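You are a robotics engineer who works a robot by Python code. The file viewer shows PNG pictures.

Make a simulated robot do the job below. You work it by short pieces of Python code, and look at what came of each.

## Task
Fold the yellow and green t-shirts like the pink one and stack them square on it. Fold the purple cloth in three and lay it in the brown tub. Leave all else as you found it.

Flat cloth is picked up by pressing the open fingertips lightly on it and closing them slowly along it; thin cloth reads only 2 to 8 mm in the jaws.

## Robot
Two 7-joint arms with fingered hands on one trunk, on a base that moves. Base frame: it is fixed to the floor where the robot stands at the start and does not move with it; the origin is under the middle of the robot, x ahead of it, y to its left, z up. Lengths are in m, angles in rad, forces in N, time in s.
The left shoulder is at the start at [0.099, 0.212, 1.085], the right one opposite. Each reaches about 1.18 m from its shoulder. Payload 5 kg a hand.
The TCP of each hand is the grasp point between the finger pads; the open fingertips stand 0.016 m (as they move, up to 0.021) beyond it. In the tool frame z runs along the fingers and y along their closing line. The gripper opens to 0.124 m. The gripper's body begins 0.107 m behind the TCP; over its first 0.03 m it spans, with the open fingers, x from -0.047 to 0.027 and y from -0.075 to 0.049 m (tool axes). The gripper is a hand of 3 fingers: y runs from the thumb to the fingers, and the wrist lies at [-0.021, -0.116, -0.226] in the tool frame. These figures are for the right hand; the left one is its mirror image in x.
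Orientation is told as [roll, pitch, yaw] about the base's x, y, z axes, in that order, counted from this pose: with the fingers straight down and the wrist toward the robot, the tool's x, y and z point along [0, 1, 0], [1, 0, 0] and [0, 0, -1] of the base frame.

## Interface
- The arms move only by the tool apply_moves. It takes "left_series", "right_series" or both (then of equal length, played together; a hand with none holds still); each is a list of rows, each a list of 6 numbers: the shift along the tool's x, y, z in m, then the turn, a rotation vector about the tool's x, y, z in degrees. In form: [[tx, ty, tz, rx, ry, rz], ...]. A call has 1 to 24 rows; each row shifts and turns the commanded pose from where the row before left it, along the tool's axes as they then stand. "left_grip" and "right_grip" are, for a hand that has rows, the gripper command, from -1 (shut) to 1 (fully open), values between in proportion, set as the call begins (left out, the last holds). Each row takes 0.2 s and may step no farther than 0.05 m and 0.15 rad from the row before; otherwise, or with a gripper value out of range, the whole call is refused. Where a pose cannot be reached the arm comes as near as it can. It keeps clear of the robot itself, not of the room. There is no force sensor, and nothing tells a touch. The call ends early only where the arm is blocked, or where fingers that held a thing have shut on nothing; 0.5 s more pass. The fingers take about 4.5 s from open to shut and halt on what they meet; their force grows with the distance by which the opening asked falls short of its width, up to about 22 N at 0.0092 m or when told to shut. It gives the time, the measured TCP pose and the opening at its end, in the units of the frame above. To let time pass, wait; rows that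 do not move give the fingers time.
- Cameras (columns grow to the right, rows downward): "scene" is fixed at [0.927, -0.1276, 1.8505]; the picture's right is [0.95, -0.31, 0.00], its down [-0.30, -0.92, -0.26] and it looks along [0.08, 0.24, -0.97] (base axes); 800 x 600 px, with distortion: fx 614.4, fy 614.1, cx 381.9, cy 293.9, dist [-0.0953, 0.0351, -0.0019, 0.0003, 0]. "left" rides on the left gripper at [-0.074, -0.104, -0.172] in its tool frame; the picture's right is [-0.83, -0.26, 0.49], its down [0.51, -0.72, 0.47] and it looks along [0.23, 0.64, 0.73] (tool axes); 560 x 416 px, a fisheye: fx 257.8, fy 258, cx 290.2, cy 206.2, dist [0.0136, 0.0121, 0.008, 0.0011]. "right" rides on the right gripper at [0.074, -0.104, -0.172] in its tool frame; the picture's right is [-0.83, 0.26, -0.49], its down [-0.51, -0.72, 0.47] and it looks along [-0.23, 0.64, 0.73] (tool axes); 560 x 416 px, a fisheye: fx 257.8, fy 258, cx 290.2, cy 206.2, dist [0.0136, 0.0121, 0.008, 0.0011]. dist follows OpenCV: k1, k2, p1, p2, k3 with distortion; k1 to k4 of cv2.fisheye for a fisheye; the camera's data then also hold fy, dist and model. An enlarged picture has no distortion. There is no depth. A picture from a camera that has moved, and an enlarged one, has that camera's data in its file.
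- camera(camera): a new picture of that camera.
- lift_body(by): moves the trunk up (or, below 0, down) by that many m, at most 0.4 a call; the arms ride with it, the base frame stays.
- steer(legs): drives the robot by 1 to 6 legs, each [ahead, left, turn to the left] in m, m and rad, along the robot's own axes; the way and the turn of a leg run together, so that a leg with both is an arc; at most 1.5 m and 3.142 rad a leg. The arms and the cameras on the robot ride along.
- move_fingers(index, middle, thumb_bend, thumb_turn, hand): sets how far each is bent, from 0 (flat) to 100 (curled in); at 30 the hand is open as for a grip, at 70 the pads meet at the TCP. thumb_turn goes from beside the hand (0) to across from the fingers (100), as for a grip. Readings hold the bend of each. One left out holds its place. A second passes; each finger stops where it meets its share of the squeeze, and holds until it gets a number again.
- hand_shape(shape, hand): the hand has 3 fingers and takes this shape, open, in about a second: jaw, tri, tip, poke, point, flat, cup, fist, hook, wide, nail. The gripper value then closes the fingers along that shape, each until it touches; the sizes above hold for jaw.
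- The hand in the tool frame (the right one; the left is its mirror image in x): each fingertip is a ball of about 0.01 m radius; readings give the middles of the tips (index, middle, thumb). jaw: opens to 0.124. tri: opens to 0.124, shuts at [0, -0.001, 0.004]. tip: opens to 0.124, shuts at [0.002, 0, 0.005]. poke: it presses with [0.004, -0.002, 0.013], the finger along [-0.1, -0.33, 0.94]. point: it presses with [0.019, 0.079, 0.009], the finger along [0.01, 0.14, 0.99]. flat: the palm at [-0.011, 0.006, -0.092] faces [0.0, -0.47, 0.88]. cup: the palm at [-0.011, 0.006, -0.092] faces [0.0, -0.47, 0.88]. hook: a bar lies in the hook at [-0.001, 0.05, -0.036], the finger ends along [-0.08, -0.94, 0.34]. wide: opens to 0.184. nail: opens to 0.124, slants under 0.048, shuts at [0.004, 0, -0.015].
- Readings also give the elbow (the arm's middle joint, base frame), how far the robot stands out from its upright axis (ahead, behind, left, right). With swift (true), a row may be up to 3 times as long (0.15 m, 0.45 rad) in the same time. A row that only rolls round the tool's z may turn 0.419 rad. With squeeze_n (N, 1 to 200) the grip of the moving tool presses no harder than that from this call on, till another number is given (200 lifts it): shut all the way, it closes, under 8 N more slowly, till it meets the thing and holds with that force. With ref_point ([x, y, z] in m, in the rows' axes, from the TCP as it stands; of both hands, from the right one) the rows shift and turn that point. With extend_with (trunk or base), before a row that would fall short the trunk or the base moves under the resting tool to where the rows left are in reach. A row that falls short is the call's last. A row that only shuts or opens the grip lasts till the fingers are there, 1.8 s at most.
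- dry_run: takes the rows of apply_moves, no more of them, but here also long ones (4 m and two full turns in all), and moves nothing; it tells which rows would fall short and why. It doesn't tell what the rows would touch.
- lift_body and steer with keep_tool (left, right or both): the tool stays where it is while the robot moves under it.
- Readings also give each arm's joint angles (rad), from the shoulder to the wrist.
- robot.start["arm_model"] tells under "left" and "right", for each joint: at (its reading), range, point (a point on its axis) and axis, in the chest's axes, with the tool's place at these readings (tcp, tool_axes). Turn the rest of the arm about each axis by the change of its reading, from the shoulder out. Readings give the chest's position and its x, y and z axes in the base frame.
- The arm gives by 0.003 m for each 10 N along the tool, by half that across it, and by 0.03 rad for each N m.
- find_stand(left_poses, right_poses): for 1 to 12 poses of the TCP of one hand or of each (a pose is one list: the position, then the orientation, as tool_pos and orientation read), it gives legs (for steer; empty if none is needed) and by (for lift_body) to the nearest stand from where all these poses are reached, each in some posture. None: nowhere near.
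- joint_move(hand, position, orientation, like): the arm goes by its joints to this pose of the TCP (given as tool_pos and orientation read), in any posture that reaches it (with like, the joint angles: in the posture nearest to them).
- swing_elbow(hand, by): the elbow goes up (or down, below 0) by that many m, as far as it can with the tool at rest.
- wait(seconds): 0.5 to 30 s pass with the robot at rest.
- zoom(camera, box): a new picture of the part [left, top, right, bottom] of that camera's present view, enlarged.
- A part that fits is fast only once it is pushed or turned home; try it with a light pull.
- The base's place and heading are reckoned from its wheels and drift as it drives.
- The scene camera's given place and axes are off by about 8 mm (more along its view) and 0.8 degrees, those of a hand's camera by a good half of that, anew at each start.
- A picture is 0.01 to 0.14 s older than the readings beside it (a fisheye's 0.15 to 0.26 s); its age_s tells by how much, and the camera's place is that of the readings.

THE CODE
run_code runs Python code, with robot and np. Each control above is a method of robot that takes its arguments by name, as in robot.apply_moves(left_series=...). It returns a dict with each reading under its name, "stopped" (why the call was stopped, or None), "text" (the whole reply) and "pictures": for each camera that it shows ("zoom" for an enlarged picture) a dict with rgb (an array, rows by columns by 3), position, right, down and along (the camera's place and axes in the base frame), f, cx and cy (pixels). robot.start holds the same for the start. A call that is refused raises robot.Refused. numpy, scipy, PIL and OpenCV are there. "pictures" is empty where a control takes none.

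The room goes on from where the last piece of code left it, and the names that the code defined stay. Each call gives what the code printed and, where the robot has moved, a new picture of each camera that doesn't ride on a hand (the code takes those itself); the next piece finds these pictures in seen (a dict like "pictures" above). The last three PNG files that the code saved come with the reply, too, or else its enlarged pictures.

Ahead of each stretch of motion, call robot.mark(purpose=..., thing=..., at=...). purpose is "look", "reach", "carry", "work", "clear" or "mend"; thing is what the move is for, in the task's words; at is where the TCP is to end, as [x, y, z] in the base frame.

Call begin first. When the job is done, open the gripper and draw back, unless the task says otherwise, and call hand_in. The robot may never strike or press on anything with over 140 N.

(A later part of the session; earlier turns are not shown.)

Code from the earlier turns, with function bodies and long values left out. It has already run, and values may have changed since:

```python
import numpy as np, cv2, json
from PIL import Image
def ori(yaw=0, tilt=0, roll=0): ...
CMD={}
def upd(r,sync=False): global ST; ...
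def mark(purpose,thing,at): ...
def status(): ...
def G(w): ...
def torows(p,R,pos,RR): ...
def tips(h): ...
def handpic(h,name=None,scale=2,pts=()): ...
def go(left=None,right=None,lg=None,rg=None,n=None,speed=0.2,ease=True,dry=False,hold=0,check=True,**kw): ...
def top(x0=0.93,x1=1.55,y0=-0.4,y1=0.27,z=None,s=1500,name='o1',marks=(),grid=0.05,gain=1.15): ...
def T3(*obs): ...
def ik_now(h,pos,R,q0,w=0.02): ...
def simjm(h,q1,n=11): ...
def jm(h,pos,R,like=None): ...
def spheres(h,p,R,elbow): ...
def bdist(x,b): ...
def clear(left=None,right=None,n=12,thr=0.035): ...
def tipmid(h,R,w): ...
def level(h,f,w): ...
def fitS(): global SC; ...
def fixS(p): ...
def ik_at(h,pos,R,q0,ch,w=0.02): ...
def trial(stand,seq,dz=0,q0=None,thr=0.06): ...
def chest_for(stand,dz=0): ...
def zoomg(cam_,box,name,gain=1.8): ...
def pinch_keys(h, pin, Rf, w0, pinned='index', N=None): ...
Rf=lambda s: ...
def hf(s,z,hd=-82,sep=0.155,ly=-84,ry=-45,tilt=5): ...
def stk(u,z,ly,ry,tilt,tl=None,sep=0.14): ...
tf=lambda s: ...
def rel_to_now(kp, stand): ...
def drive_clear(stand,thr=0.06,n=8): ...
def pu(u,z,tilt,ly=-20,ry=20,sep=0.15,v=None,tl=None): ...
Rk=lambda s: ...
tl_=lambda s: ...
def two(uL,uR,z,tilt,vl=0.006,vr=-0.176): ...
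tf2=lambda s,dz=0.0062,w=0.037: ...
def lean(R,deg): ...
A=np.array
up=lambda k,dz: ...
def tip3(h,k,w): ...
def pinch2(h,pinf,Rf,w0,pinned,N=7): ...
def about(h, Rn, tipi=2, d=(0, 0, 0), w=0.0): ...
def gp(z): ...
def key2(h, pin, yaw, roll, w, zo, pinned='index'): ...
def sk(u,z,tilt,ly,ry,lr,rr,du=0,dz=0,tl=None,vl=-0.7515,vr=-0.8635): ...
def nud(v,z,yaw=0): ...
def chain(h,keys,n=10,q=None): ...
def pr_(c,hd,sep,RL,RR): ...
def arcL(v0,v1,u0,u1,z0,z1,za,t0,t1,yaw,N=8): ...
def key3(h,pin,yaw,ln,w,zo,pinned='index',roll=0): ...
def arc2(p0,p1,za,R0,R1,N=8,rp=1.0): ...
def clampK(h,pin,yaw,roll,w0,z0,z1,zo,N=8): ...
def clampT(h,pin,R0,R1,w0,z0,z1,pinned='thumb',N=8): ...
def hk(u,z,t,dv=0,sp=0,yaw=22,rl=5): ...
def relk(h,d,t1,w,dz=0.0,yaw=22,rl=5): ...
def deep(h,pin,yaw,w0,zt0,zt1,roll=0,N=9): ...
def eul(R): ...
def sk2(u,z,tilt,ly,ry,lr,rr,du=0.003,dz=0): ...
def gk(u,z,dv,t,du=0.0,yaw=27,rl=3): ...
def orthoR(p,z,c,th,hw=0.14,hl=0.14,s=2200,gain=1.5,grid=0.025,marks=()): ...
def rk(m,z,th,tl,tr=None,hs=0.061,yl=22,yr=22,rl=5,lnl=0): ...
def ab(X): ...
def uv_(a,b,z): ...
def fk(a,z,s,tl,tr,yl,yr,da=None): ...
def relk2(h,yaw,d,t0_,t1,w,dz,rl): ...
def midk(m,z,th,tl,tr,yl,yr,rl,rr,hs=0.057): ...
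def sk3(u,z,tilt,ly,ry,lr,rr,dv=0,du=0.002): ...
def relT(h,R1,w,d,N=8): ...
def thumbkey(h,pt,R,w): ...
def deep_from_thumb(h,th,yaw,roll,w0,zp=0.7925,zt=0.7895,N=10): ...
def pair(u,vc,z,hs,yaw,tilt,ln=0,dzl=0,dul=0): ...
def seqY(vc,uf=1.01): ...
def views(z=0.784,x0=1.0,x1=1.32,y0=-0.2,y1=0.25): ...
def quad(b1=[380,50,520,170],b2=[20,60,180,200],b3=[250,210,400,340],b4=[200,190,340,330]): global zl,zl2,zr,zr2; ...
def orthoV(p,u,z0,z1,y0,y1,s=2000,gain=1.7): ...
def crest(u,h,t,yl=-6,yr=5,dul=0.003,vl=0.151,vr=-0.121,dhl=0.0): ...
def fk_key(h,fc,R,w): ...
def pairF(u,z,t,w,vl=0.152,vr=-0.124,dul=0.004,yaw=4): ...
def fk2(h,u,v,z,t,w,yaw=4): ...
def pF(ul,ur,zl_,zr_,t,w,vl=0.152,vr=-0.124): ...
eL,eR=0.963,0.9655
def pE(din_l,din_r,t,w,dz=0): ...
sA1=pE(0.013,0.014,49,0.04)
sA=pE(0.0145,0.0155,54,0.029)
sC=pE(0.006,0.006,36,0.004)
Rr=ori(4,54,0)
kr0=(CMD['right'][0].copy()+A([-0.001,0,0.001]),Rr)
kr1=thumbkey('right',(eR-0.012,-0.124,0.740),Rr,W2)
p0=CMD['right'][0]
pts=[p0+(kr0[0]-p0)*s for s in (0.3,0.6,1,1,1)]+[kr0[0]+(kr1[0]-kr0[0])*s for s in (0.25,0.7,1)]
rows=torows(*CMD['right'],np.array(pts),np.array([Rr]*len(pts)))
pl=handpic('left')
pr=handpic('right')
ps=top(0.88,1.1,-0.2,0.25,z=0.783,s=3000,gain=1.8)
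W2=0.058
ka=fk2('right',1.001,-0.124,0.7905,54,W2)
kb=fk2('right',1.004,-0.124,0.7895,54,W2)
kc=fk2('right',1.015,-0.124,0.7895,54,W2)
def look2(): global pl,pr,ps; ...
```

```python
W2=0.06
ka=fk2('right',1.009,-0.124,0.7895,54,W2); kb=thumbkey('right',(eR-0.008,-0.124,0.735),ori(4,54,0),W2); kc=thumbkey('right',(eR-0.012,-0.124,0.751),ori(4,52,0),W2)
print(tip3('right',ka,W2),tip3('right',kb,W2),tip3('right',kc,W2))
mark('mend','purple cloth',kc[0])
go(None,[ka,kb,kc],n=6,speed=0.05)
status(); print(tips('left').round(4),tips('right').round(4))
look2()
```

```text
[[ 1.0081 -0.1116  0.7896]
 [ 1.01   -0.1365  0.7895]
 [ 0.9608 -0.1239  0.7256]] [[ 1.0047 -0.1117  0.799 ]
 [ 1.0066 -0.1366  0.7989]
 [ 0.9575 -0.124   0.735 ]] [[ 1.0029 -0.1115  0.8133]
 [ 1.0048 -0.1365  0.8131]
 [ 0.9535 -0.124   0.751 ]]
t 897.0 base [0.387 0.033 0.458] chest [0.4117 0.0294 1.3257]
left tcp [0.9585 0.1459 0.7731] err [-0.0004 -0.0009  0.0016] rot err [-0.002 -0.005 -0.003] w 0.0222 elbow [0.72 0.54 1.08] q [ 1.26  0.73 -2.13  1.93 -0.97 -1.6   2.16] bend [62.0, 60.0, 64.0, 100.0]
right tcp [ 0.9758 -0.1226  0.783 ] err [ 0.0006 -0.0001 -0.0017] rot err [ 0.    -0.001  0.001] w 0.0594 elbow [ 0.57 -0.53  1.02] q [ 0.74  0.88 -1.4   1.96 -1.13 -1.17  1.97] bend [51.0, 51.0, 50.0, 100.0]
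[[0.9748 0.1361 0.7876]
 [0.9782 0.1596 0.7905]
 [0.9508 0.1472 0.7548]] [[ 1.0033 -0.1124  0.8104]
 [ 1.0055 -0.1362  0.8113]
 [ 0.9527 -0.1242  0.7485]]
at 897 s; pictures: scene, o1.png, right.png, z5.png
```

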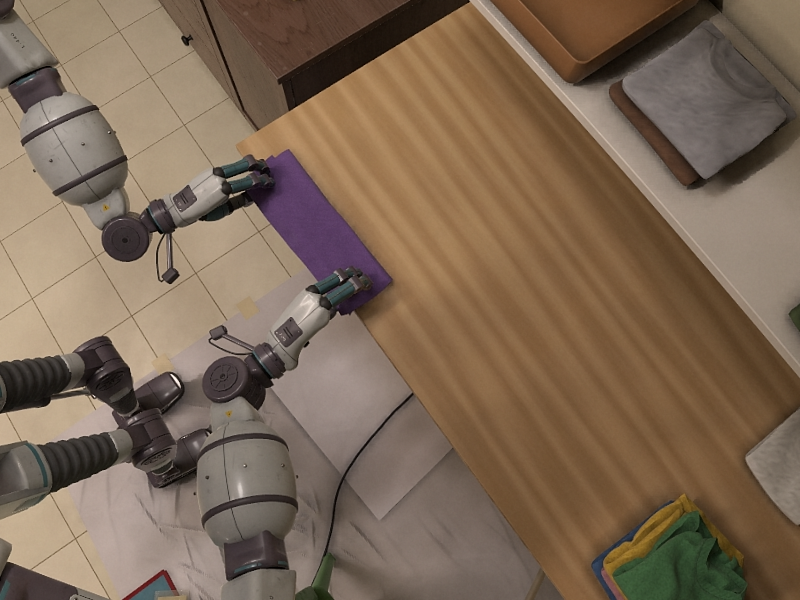

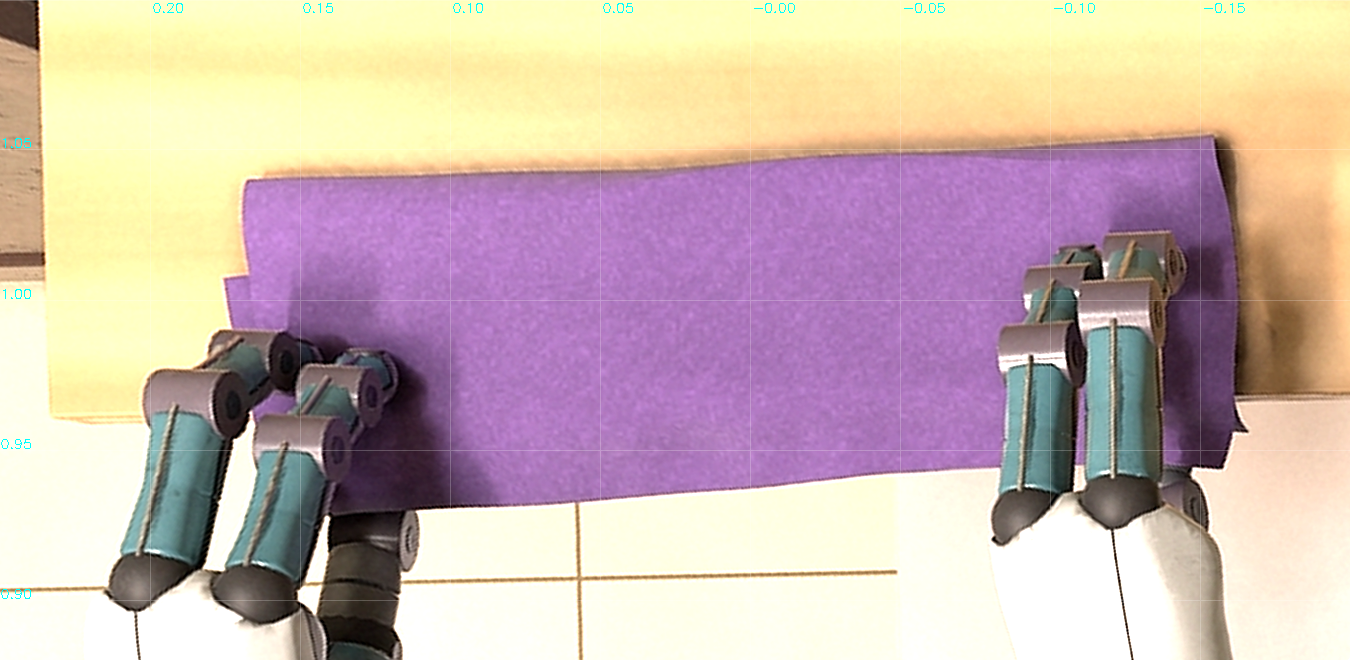

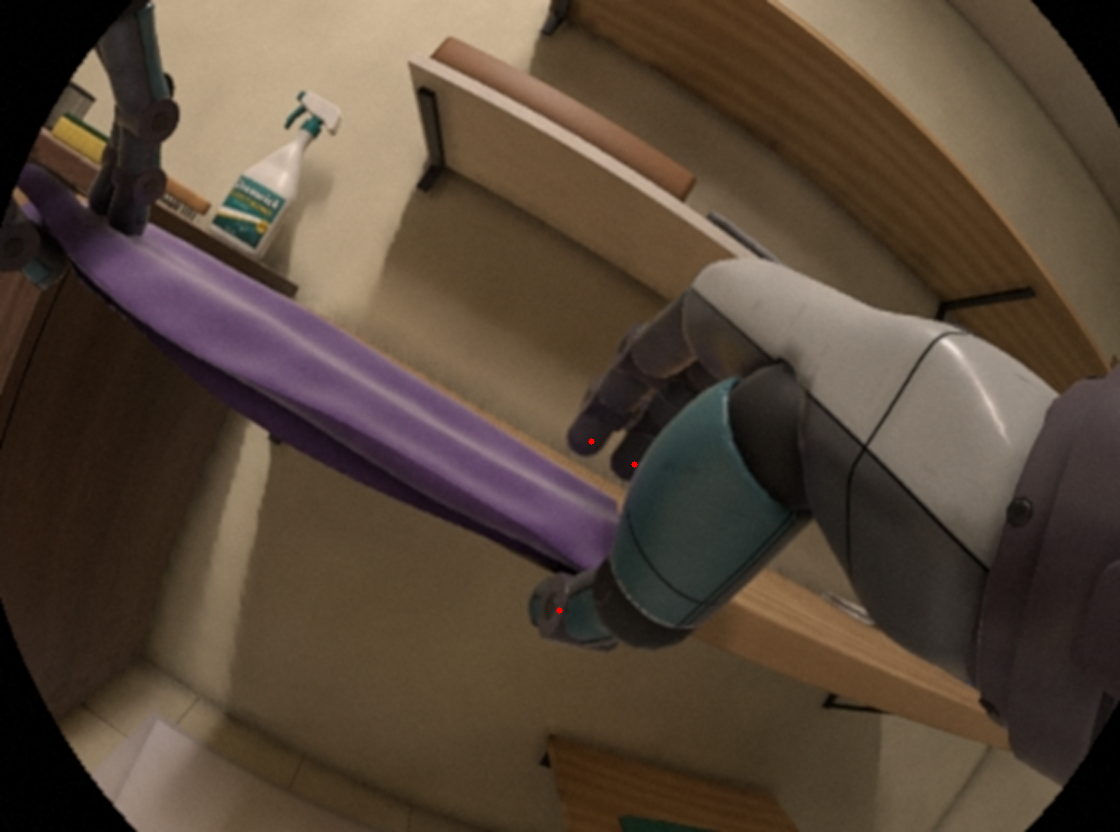

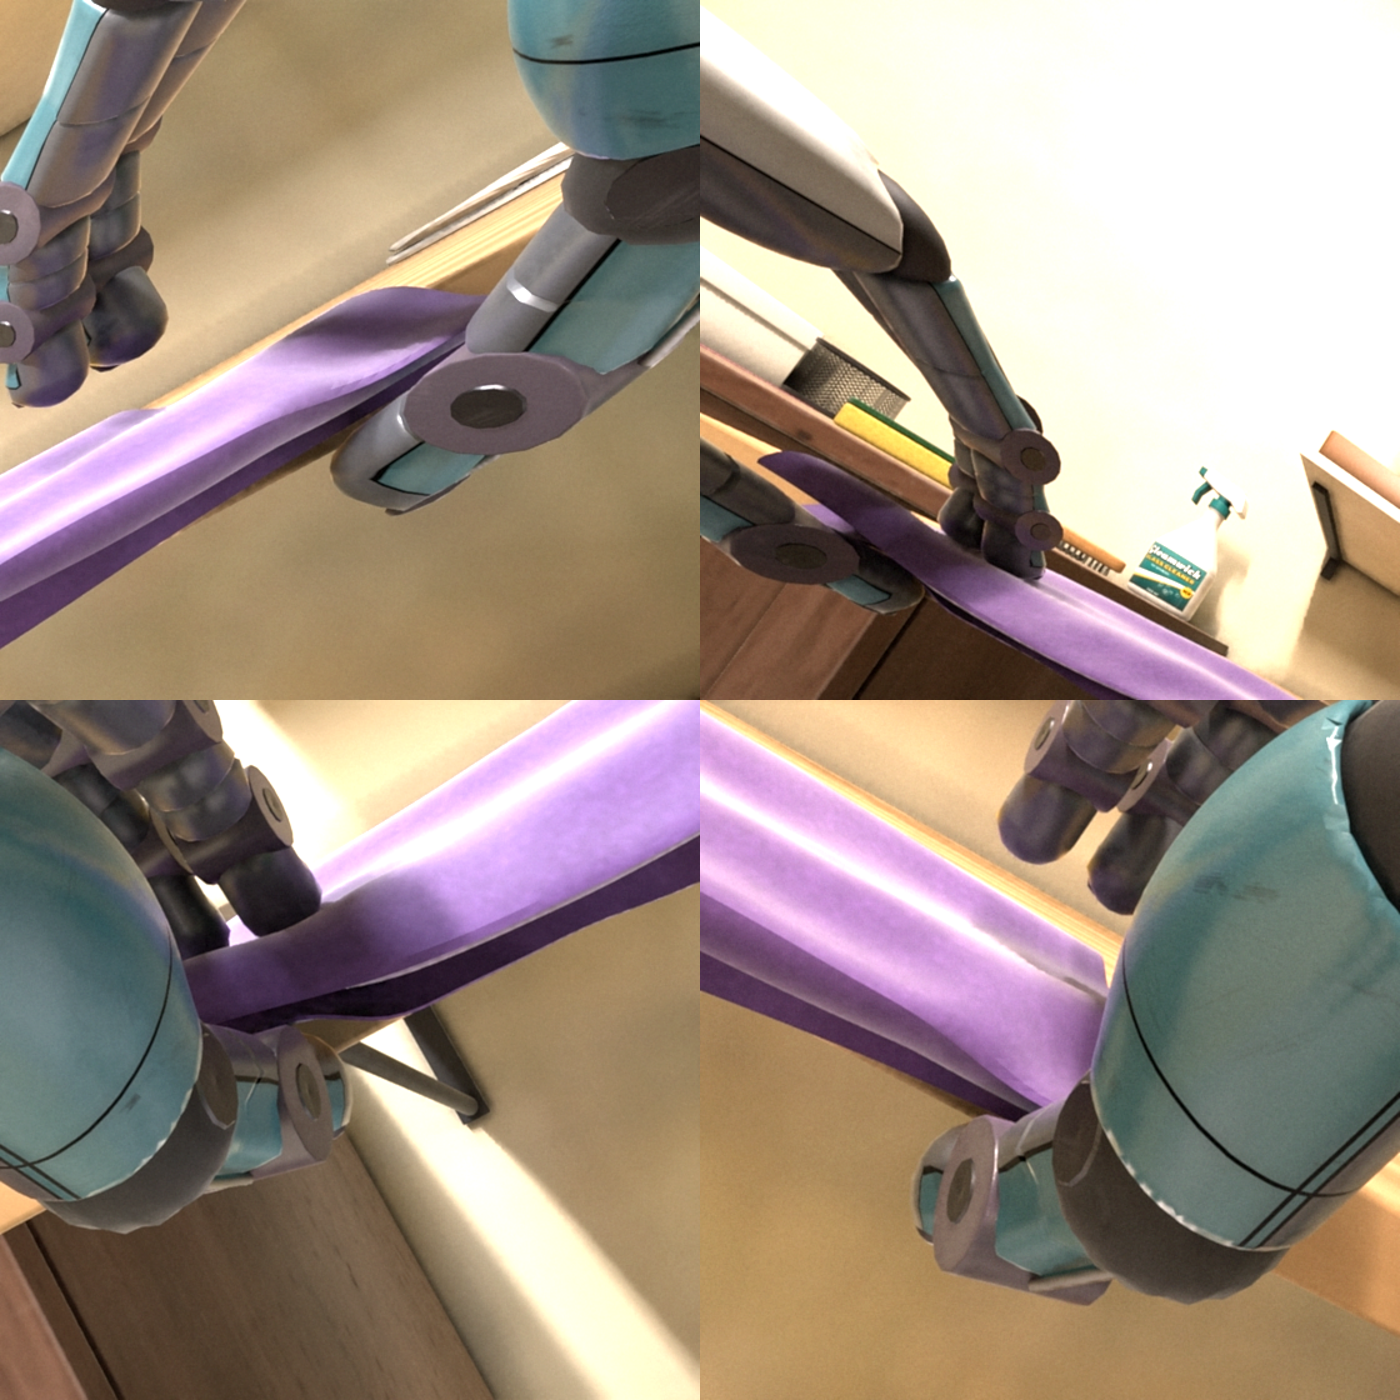

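```python
Rr=ori(4,52,0)
ks=[thumbkey('right',(eR-o,-0.124,z+0.002),Rr,W2) for o,z in((0.0075,0.7485),(0.0095,0.754),(0.011,0.760),(0.012,0.771))]
mark('mend','purple cloth',ks[-1][0])
go(None,ks,n=8,speed=0.04,ease=False)
status(); print(tips('left').round(4),tips('right').round(4))
look2()
```

```text
t 898.8 base [0.387 0.033 0.458] chest [0.4114 0.0293 1.3262]
left tcp [0.9584 0.1459 0.7731] err [-0.0005 -0.0009  0.0016] rot err [-0.002 -0.006 -0.003] w 0.0222 elbow [0.72 0.54 1.08] q [ 1.26  0.72 -2.13  1.93 -0.97 -1.6   2.16] bend [62.0, 60.0, 64.0, 100.0]
right tcp [ 0.976  -0.1231  0.805 ] err [ 0.0008 -0.0006 -0.0017] rot err [ 0.    -0.001  0.001] w 0.0594 elbow [ 0.57 -0.54  1.03] q [ 0.76  0.91 -1.4   2.01 -1.1  -1.18  1.94] bend [51.0, 51.0, 50.0, 100.0]
[[0.9747 0.1361 0.7876]
 [0.978  0.1596 0.7905]
 [0.9507 0.1472 0.7548]] [[ 1.0035 -0.1129  0.8324]
 [ 1.0057 -0.1367  0.8333]
 [ 0.9528 -0.1246  0.7705]]
at 899 s; pictures: scene, o1.png, right.png, z5.png
```

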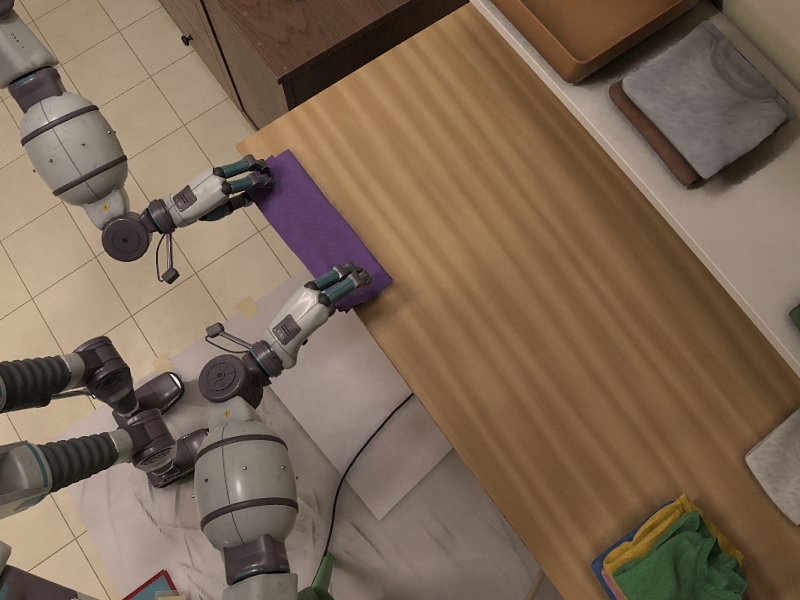

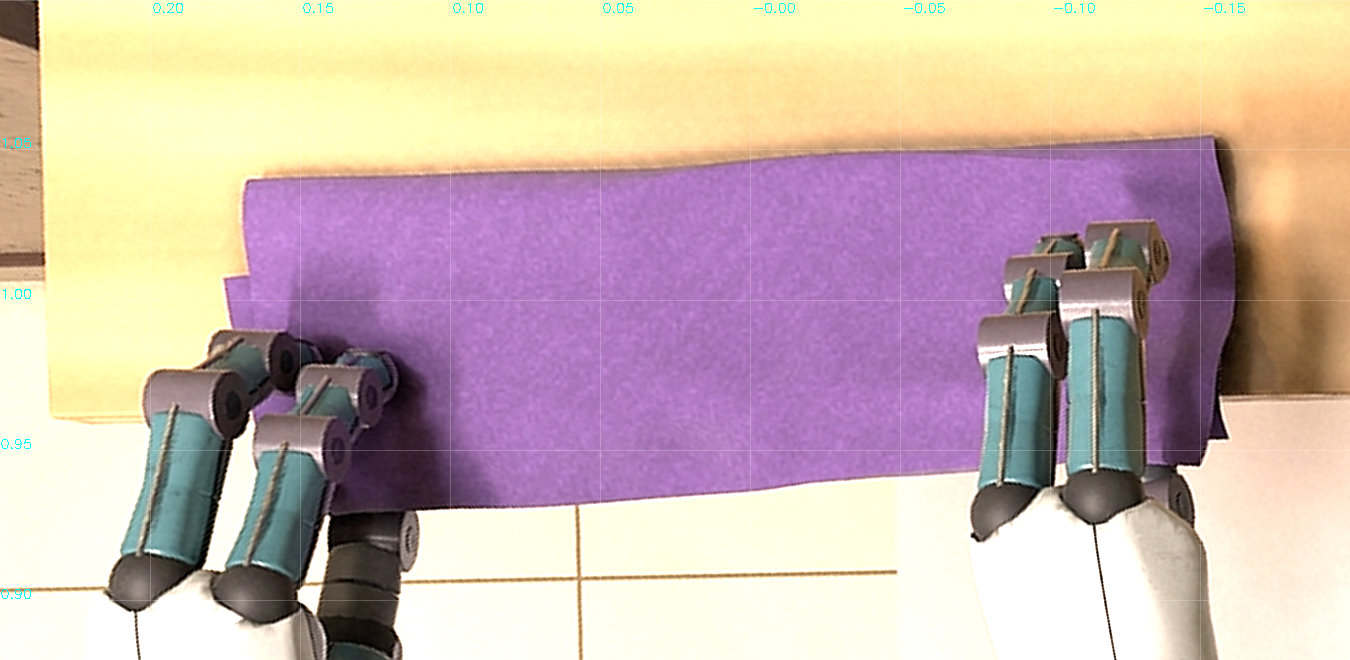

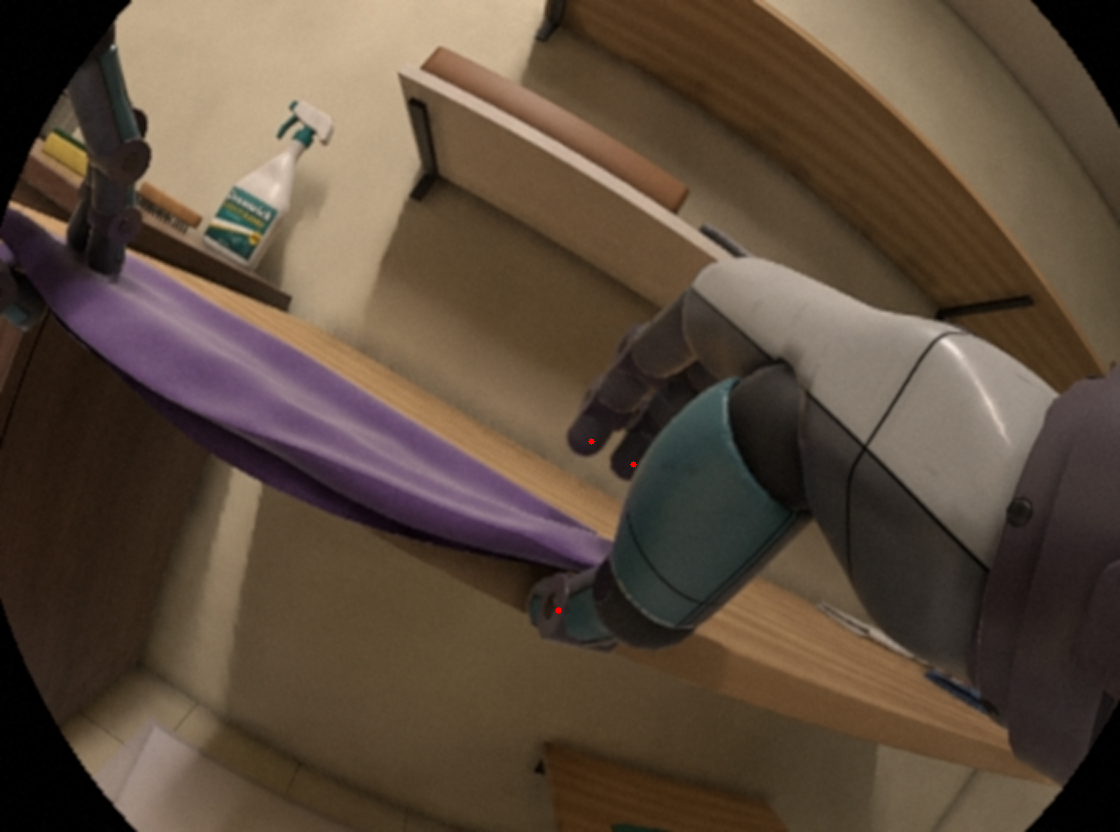

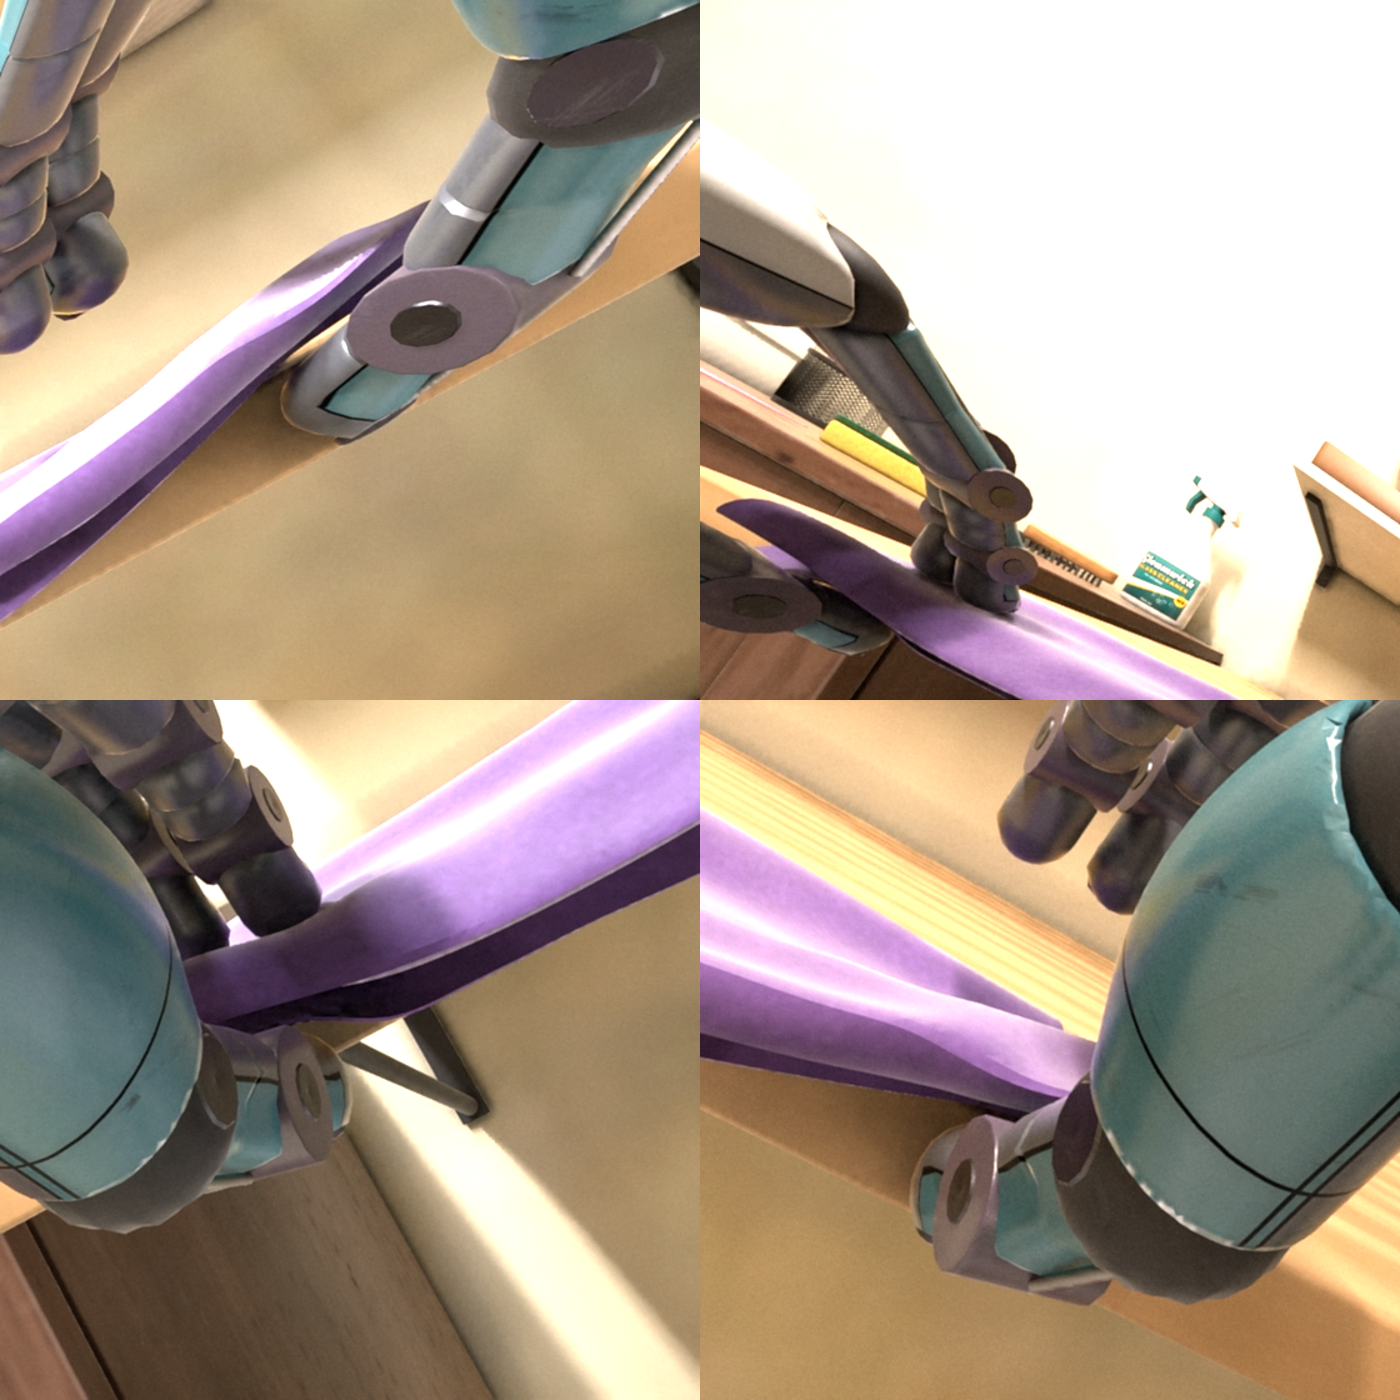

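```python
N=8
ws=np.maximum(0.06-0.0056*np.arange(1,N+1),0.018)
ts=np.array([51,49,46,43,39,35,31,28.]); os_=np.array([0.0145,0.017,0.019,0.020,0.0205,0.0205,0.0205,0.0205]); zs_=np.array([0.7735,0.7745,0.775,0.775,0.775,0.7745,0.774,0.773])
KR=[thumbkey('right',(eR-o,-0.124,z),ori(4,t,0),w) for o,z,t,w in zip(os_,zs_,ts,ws)]
for k,w in zip(KR,ws): print(round(w,4),tip3('right',k,w)[0]-A([eR,0,0]))
s_=(1-np.cos(np.pi*np.arange(1,N+1)/N))/2
KL=[fk2('left',eL+0.0145+0.001*s,0.149,0.7885+0.0005*s,54-24*s,0.029) for s in s_]
print(tip3('left',KL[-1],0.029)-A([eL,0,0]))
def rowsgo(KL,KR,**kw):
    args={}
    for h,K in(('left',KL),('right',KR)):
        if K is not None: args[h+'_series']=torows(*CMD[h],np.array([k[0] for k in K]),np.array([k[1] for k in K]))
    r=upd(robot.apply_moves(**args,**kw))
    for h,K in(('left',KL),('right',KR)):
        if K is not None: CMD[h]=K[-1]
    return r
mark('reach','purple cloth',(KL[-1][0]+KR[-1][0])/2)
r=rowsgo(KL,KR,right_grip=G(0.018))
status(); print(tips('left').round(4),tips('right').round(4))
look2()
```

```text
0.0544 [ 0.0325 -0.1117  0.8306]
0.0488 [ 0.0283 -0.1118  0.8256]
0.0432 [ 0.025  -0.1118  0.8196]
0.0376 [ 0.0222 -0.112   0.8134]
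0.032 [ 0.0199 -0.1121  0.8068]
0.0264 [ 0.0175 -0.1123  0.8002]
0.0208 [ 0.0144 -0.1125  0.794 ]
0.018 [ 0.0129 -0.1126  0.7898]
[[ 0.0146  0.1365  0.7891]
 [ 0.0164  0.1615  0.7889]
 [-0.0277  0.1485  0.7656]]
t 900.9 base [0.387 0.033 0.458] chest [0.4116 0.0296 1.3257]
left tcp [0.9551 0.1464 0.7819] err [ 0.0005 -0.0007  0.0009] rot err [-0.002 -0.009  0.002] w 0.022 elbow [0.73 0.57 1.14] q [ 1.4   0.81 -2.06  2.12 -0.48 -1.37  1.99] bend [63.0, 59.0, 64.0, 100.0]
right tcp [ 0.9612 -0.1231  0.7865] err [ 0.0012 -0.0002  0.0014] rot err [ 0.001 -0.006 -0.002] w 0.0174 elbow [ 0.6  -0.55  1.06] q [ 0.86  0.95 -1.38  2.14 -0.5  -1.11  1.63] bend [67.0, 64.0, 65.0, 100.0]
[[0.9755 0.1362 0.7878]
 [0.9813 0.1595 0.7912]
 [0.9407 0.1482 0.7683]] [[ 0.9771 -0.1132  0.7913]
 [ 0.9812 -0.1373  0.7916]
 [ 0.9485 -0.1249  0.7759]]
at 901 s; pictures: scene, o1.png, right.png, z5.png
```

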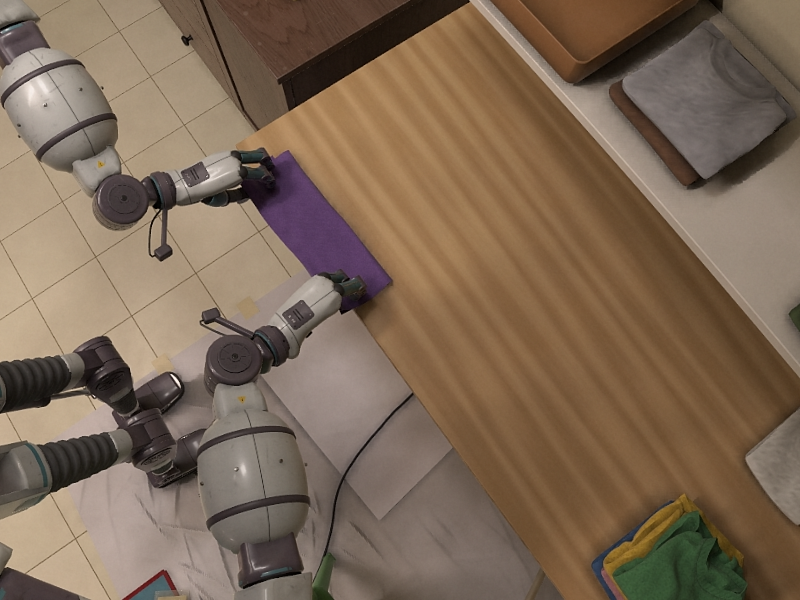

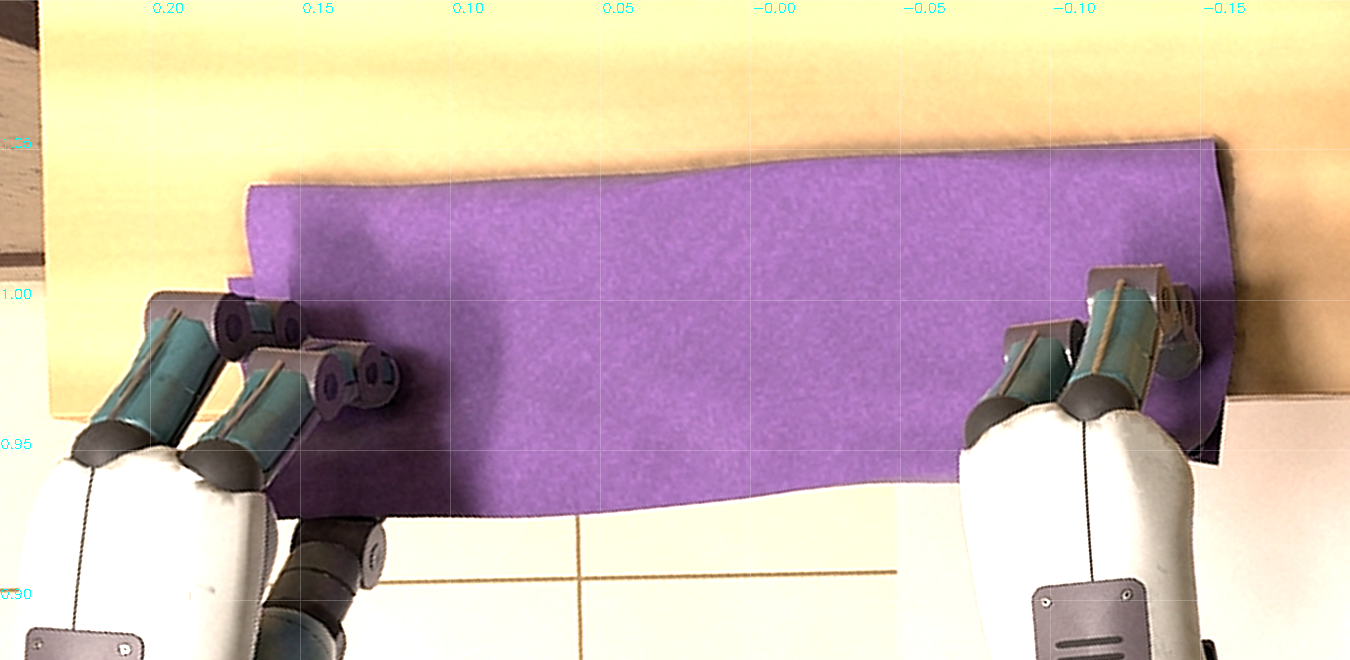

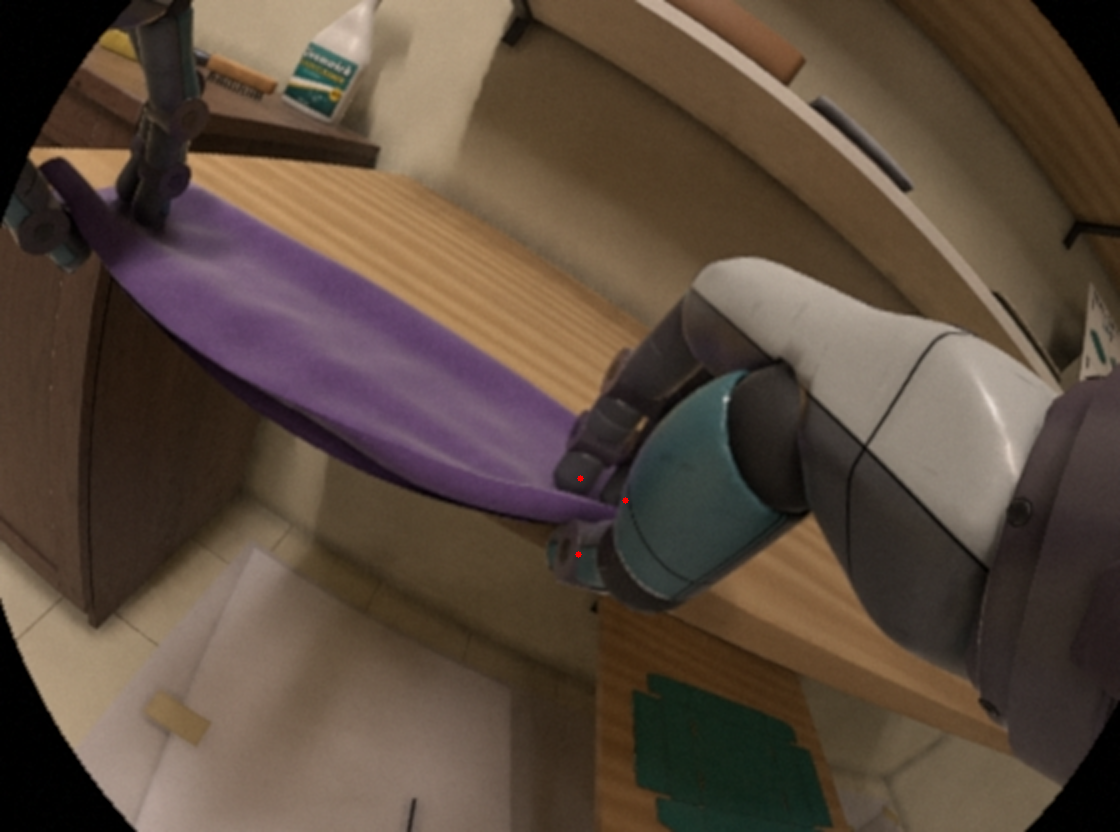

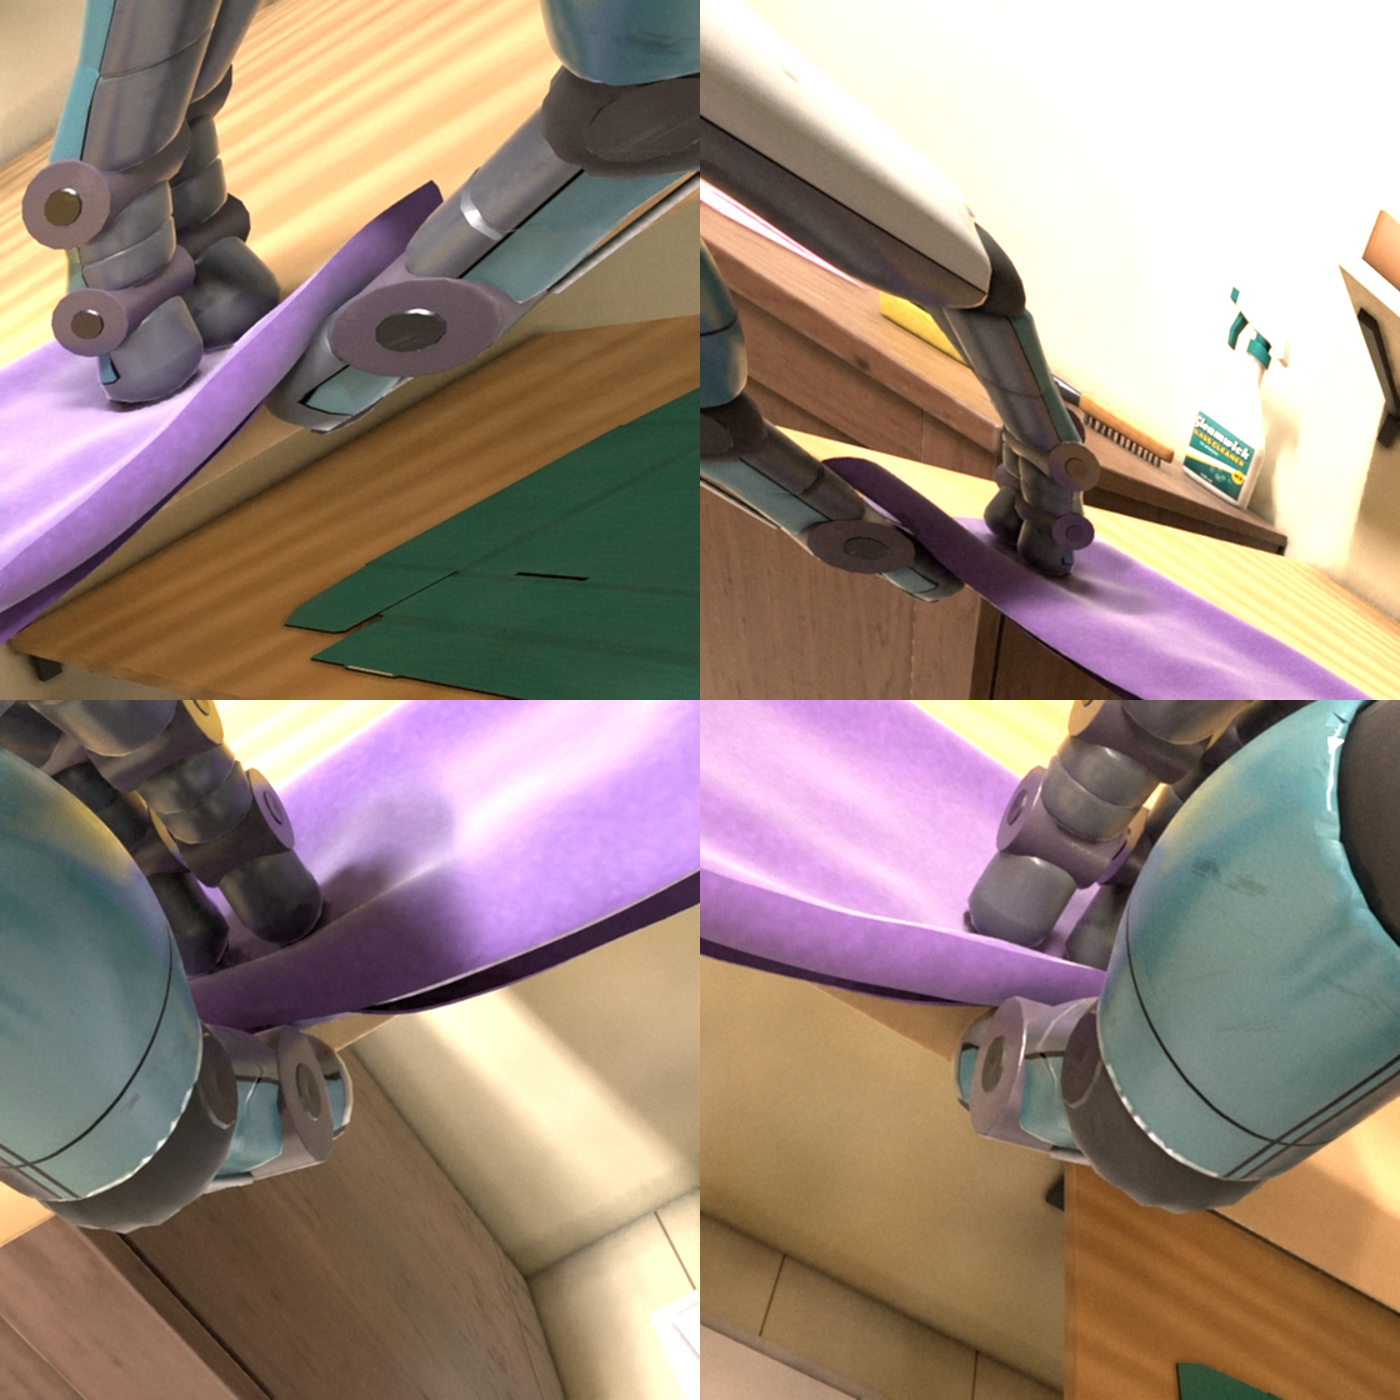

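```python
sC=pE(0.005,0.005,37,0.004,dz=0.0015)
print(tip3('left',sC[0],0.004)-A([eL,0,0]),tip3('right',sC[1],0.004)-A([eR,0,0]))
mark('reach','purple cloth',(sC[0][0]+sC[1][0])/2)
go([sC[0]],[sC[1]],lg=-1,rg=-1,n=3,speed=0.1,ease=False,hold=3)
status(); print(tips('left').round(4),tips('right').round(4))
look2()
```

```text
[[ 0.0041  0.1365  0.7901]
 [ 0.0059  0.1614  0.7899]
 [-0.0151  0.1469  0.7766]] [[ 0.0041 -0.1115  0.7906]
 [ 0.0059 -0.1364  0.7904]
 [-0.0151 -0.1219  0.7771]]
t 902.7 base [0.387 0.033 0.458] chest [0.4114 0.0294 1.3265]
left tcp [0.9555 0.1462 0.7861] err [ 0.0003 -0.0002 -0.0006] rot err [-0.    -0.003 -0.   ] w 0.0108 elbow [0.73 0.56 1.12] q [ 1.36  0.8  -2.08  2.1  -0.63 -1.43  2.03] bend [68.0, 68.0, 68.0, 100.0]
right tcp [ 0.9593 -0.1216  0.7876] err [ 0.0015 -0.0002  0.0004] rot err [ 0.003 -0.002 -0.   ] w 0.0073 elbow [ 0.58 -0.55  1.04] q [ 0.79  0.94 -1.39  2.1  -0.75 -1.12  1.75] bend [69.0, 70.0, 68.0, 100.0]
[[0.9683 0.1371 0.7899]
 [0.9706 0.1612 0.7934]
 [0.9498 0.1458 0.7822]] [[ 0.9708 -0.1131  0.7916]
 [ 0.9709 -0.1366  0.7898]
 [ 0.9544 -0.1214  0.7826]]
at 903 s; pictures: scene, o1.png, right.png, z5.png
```

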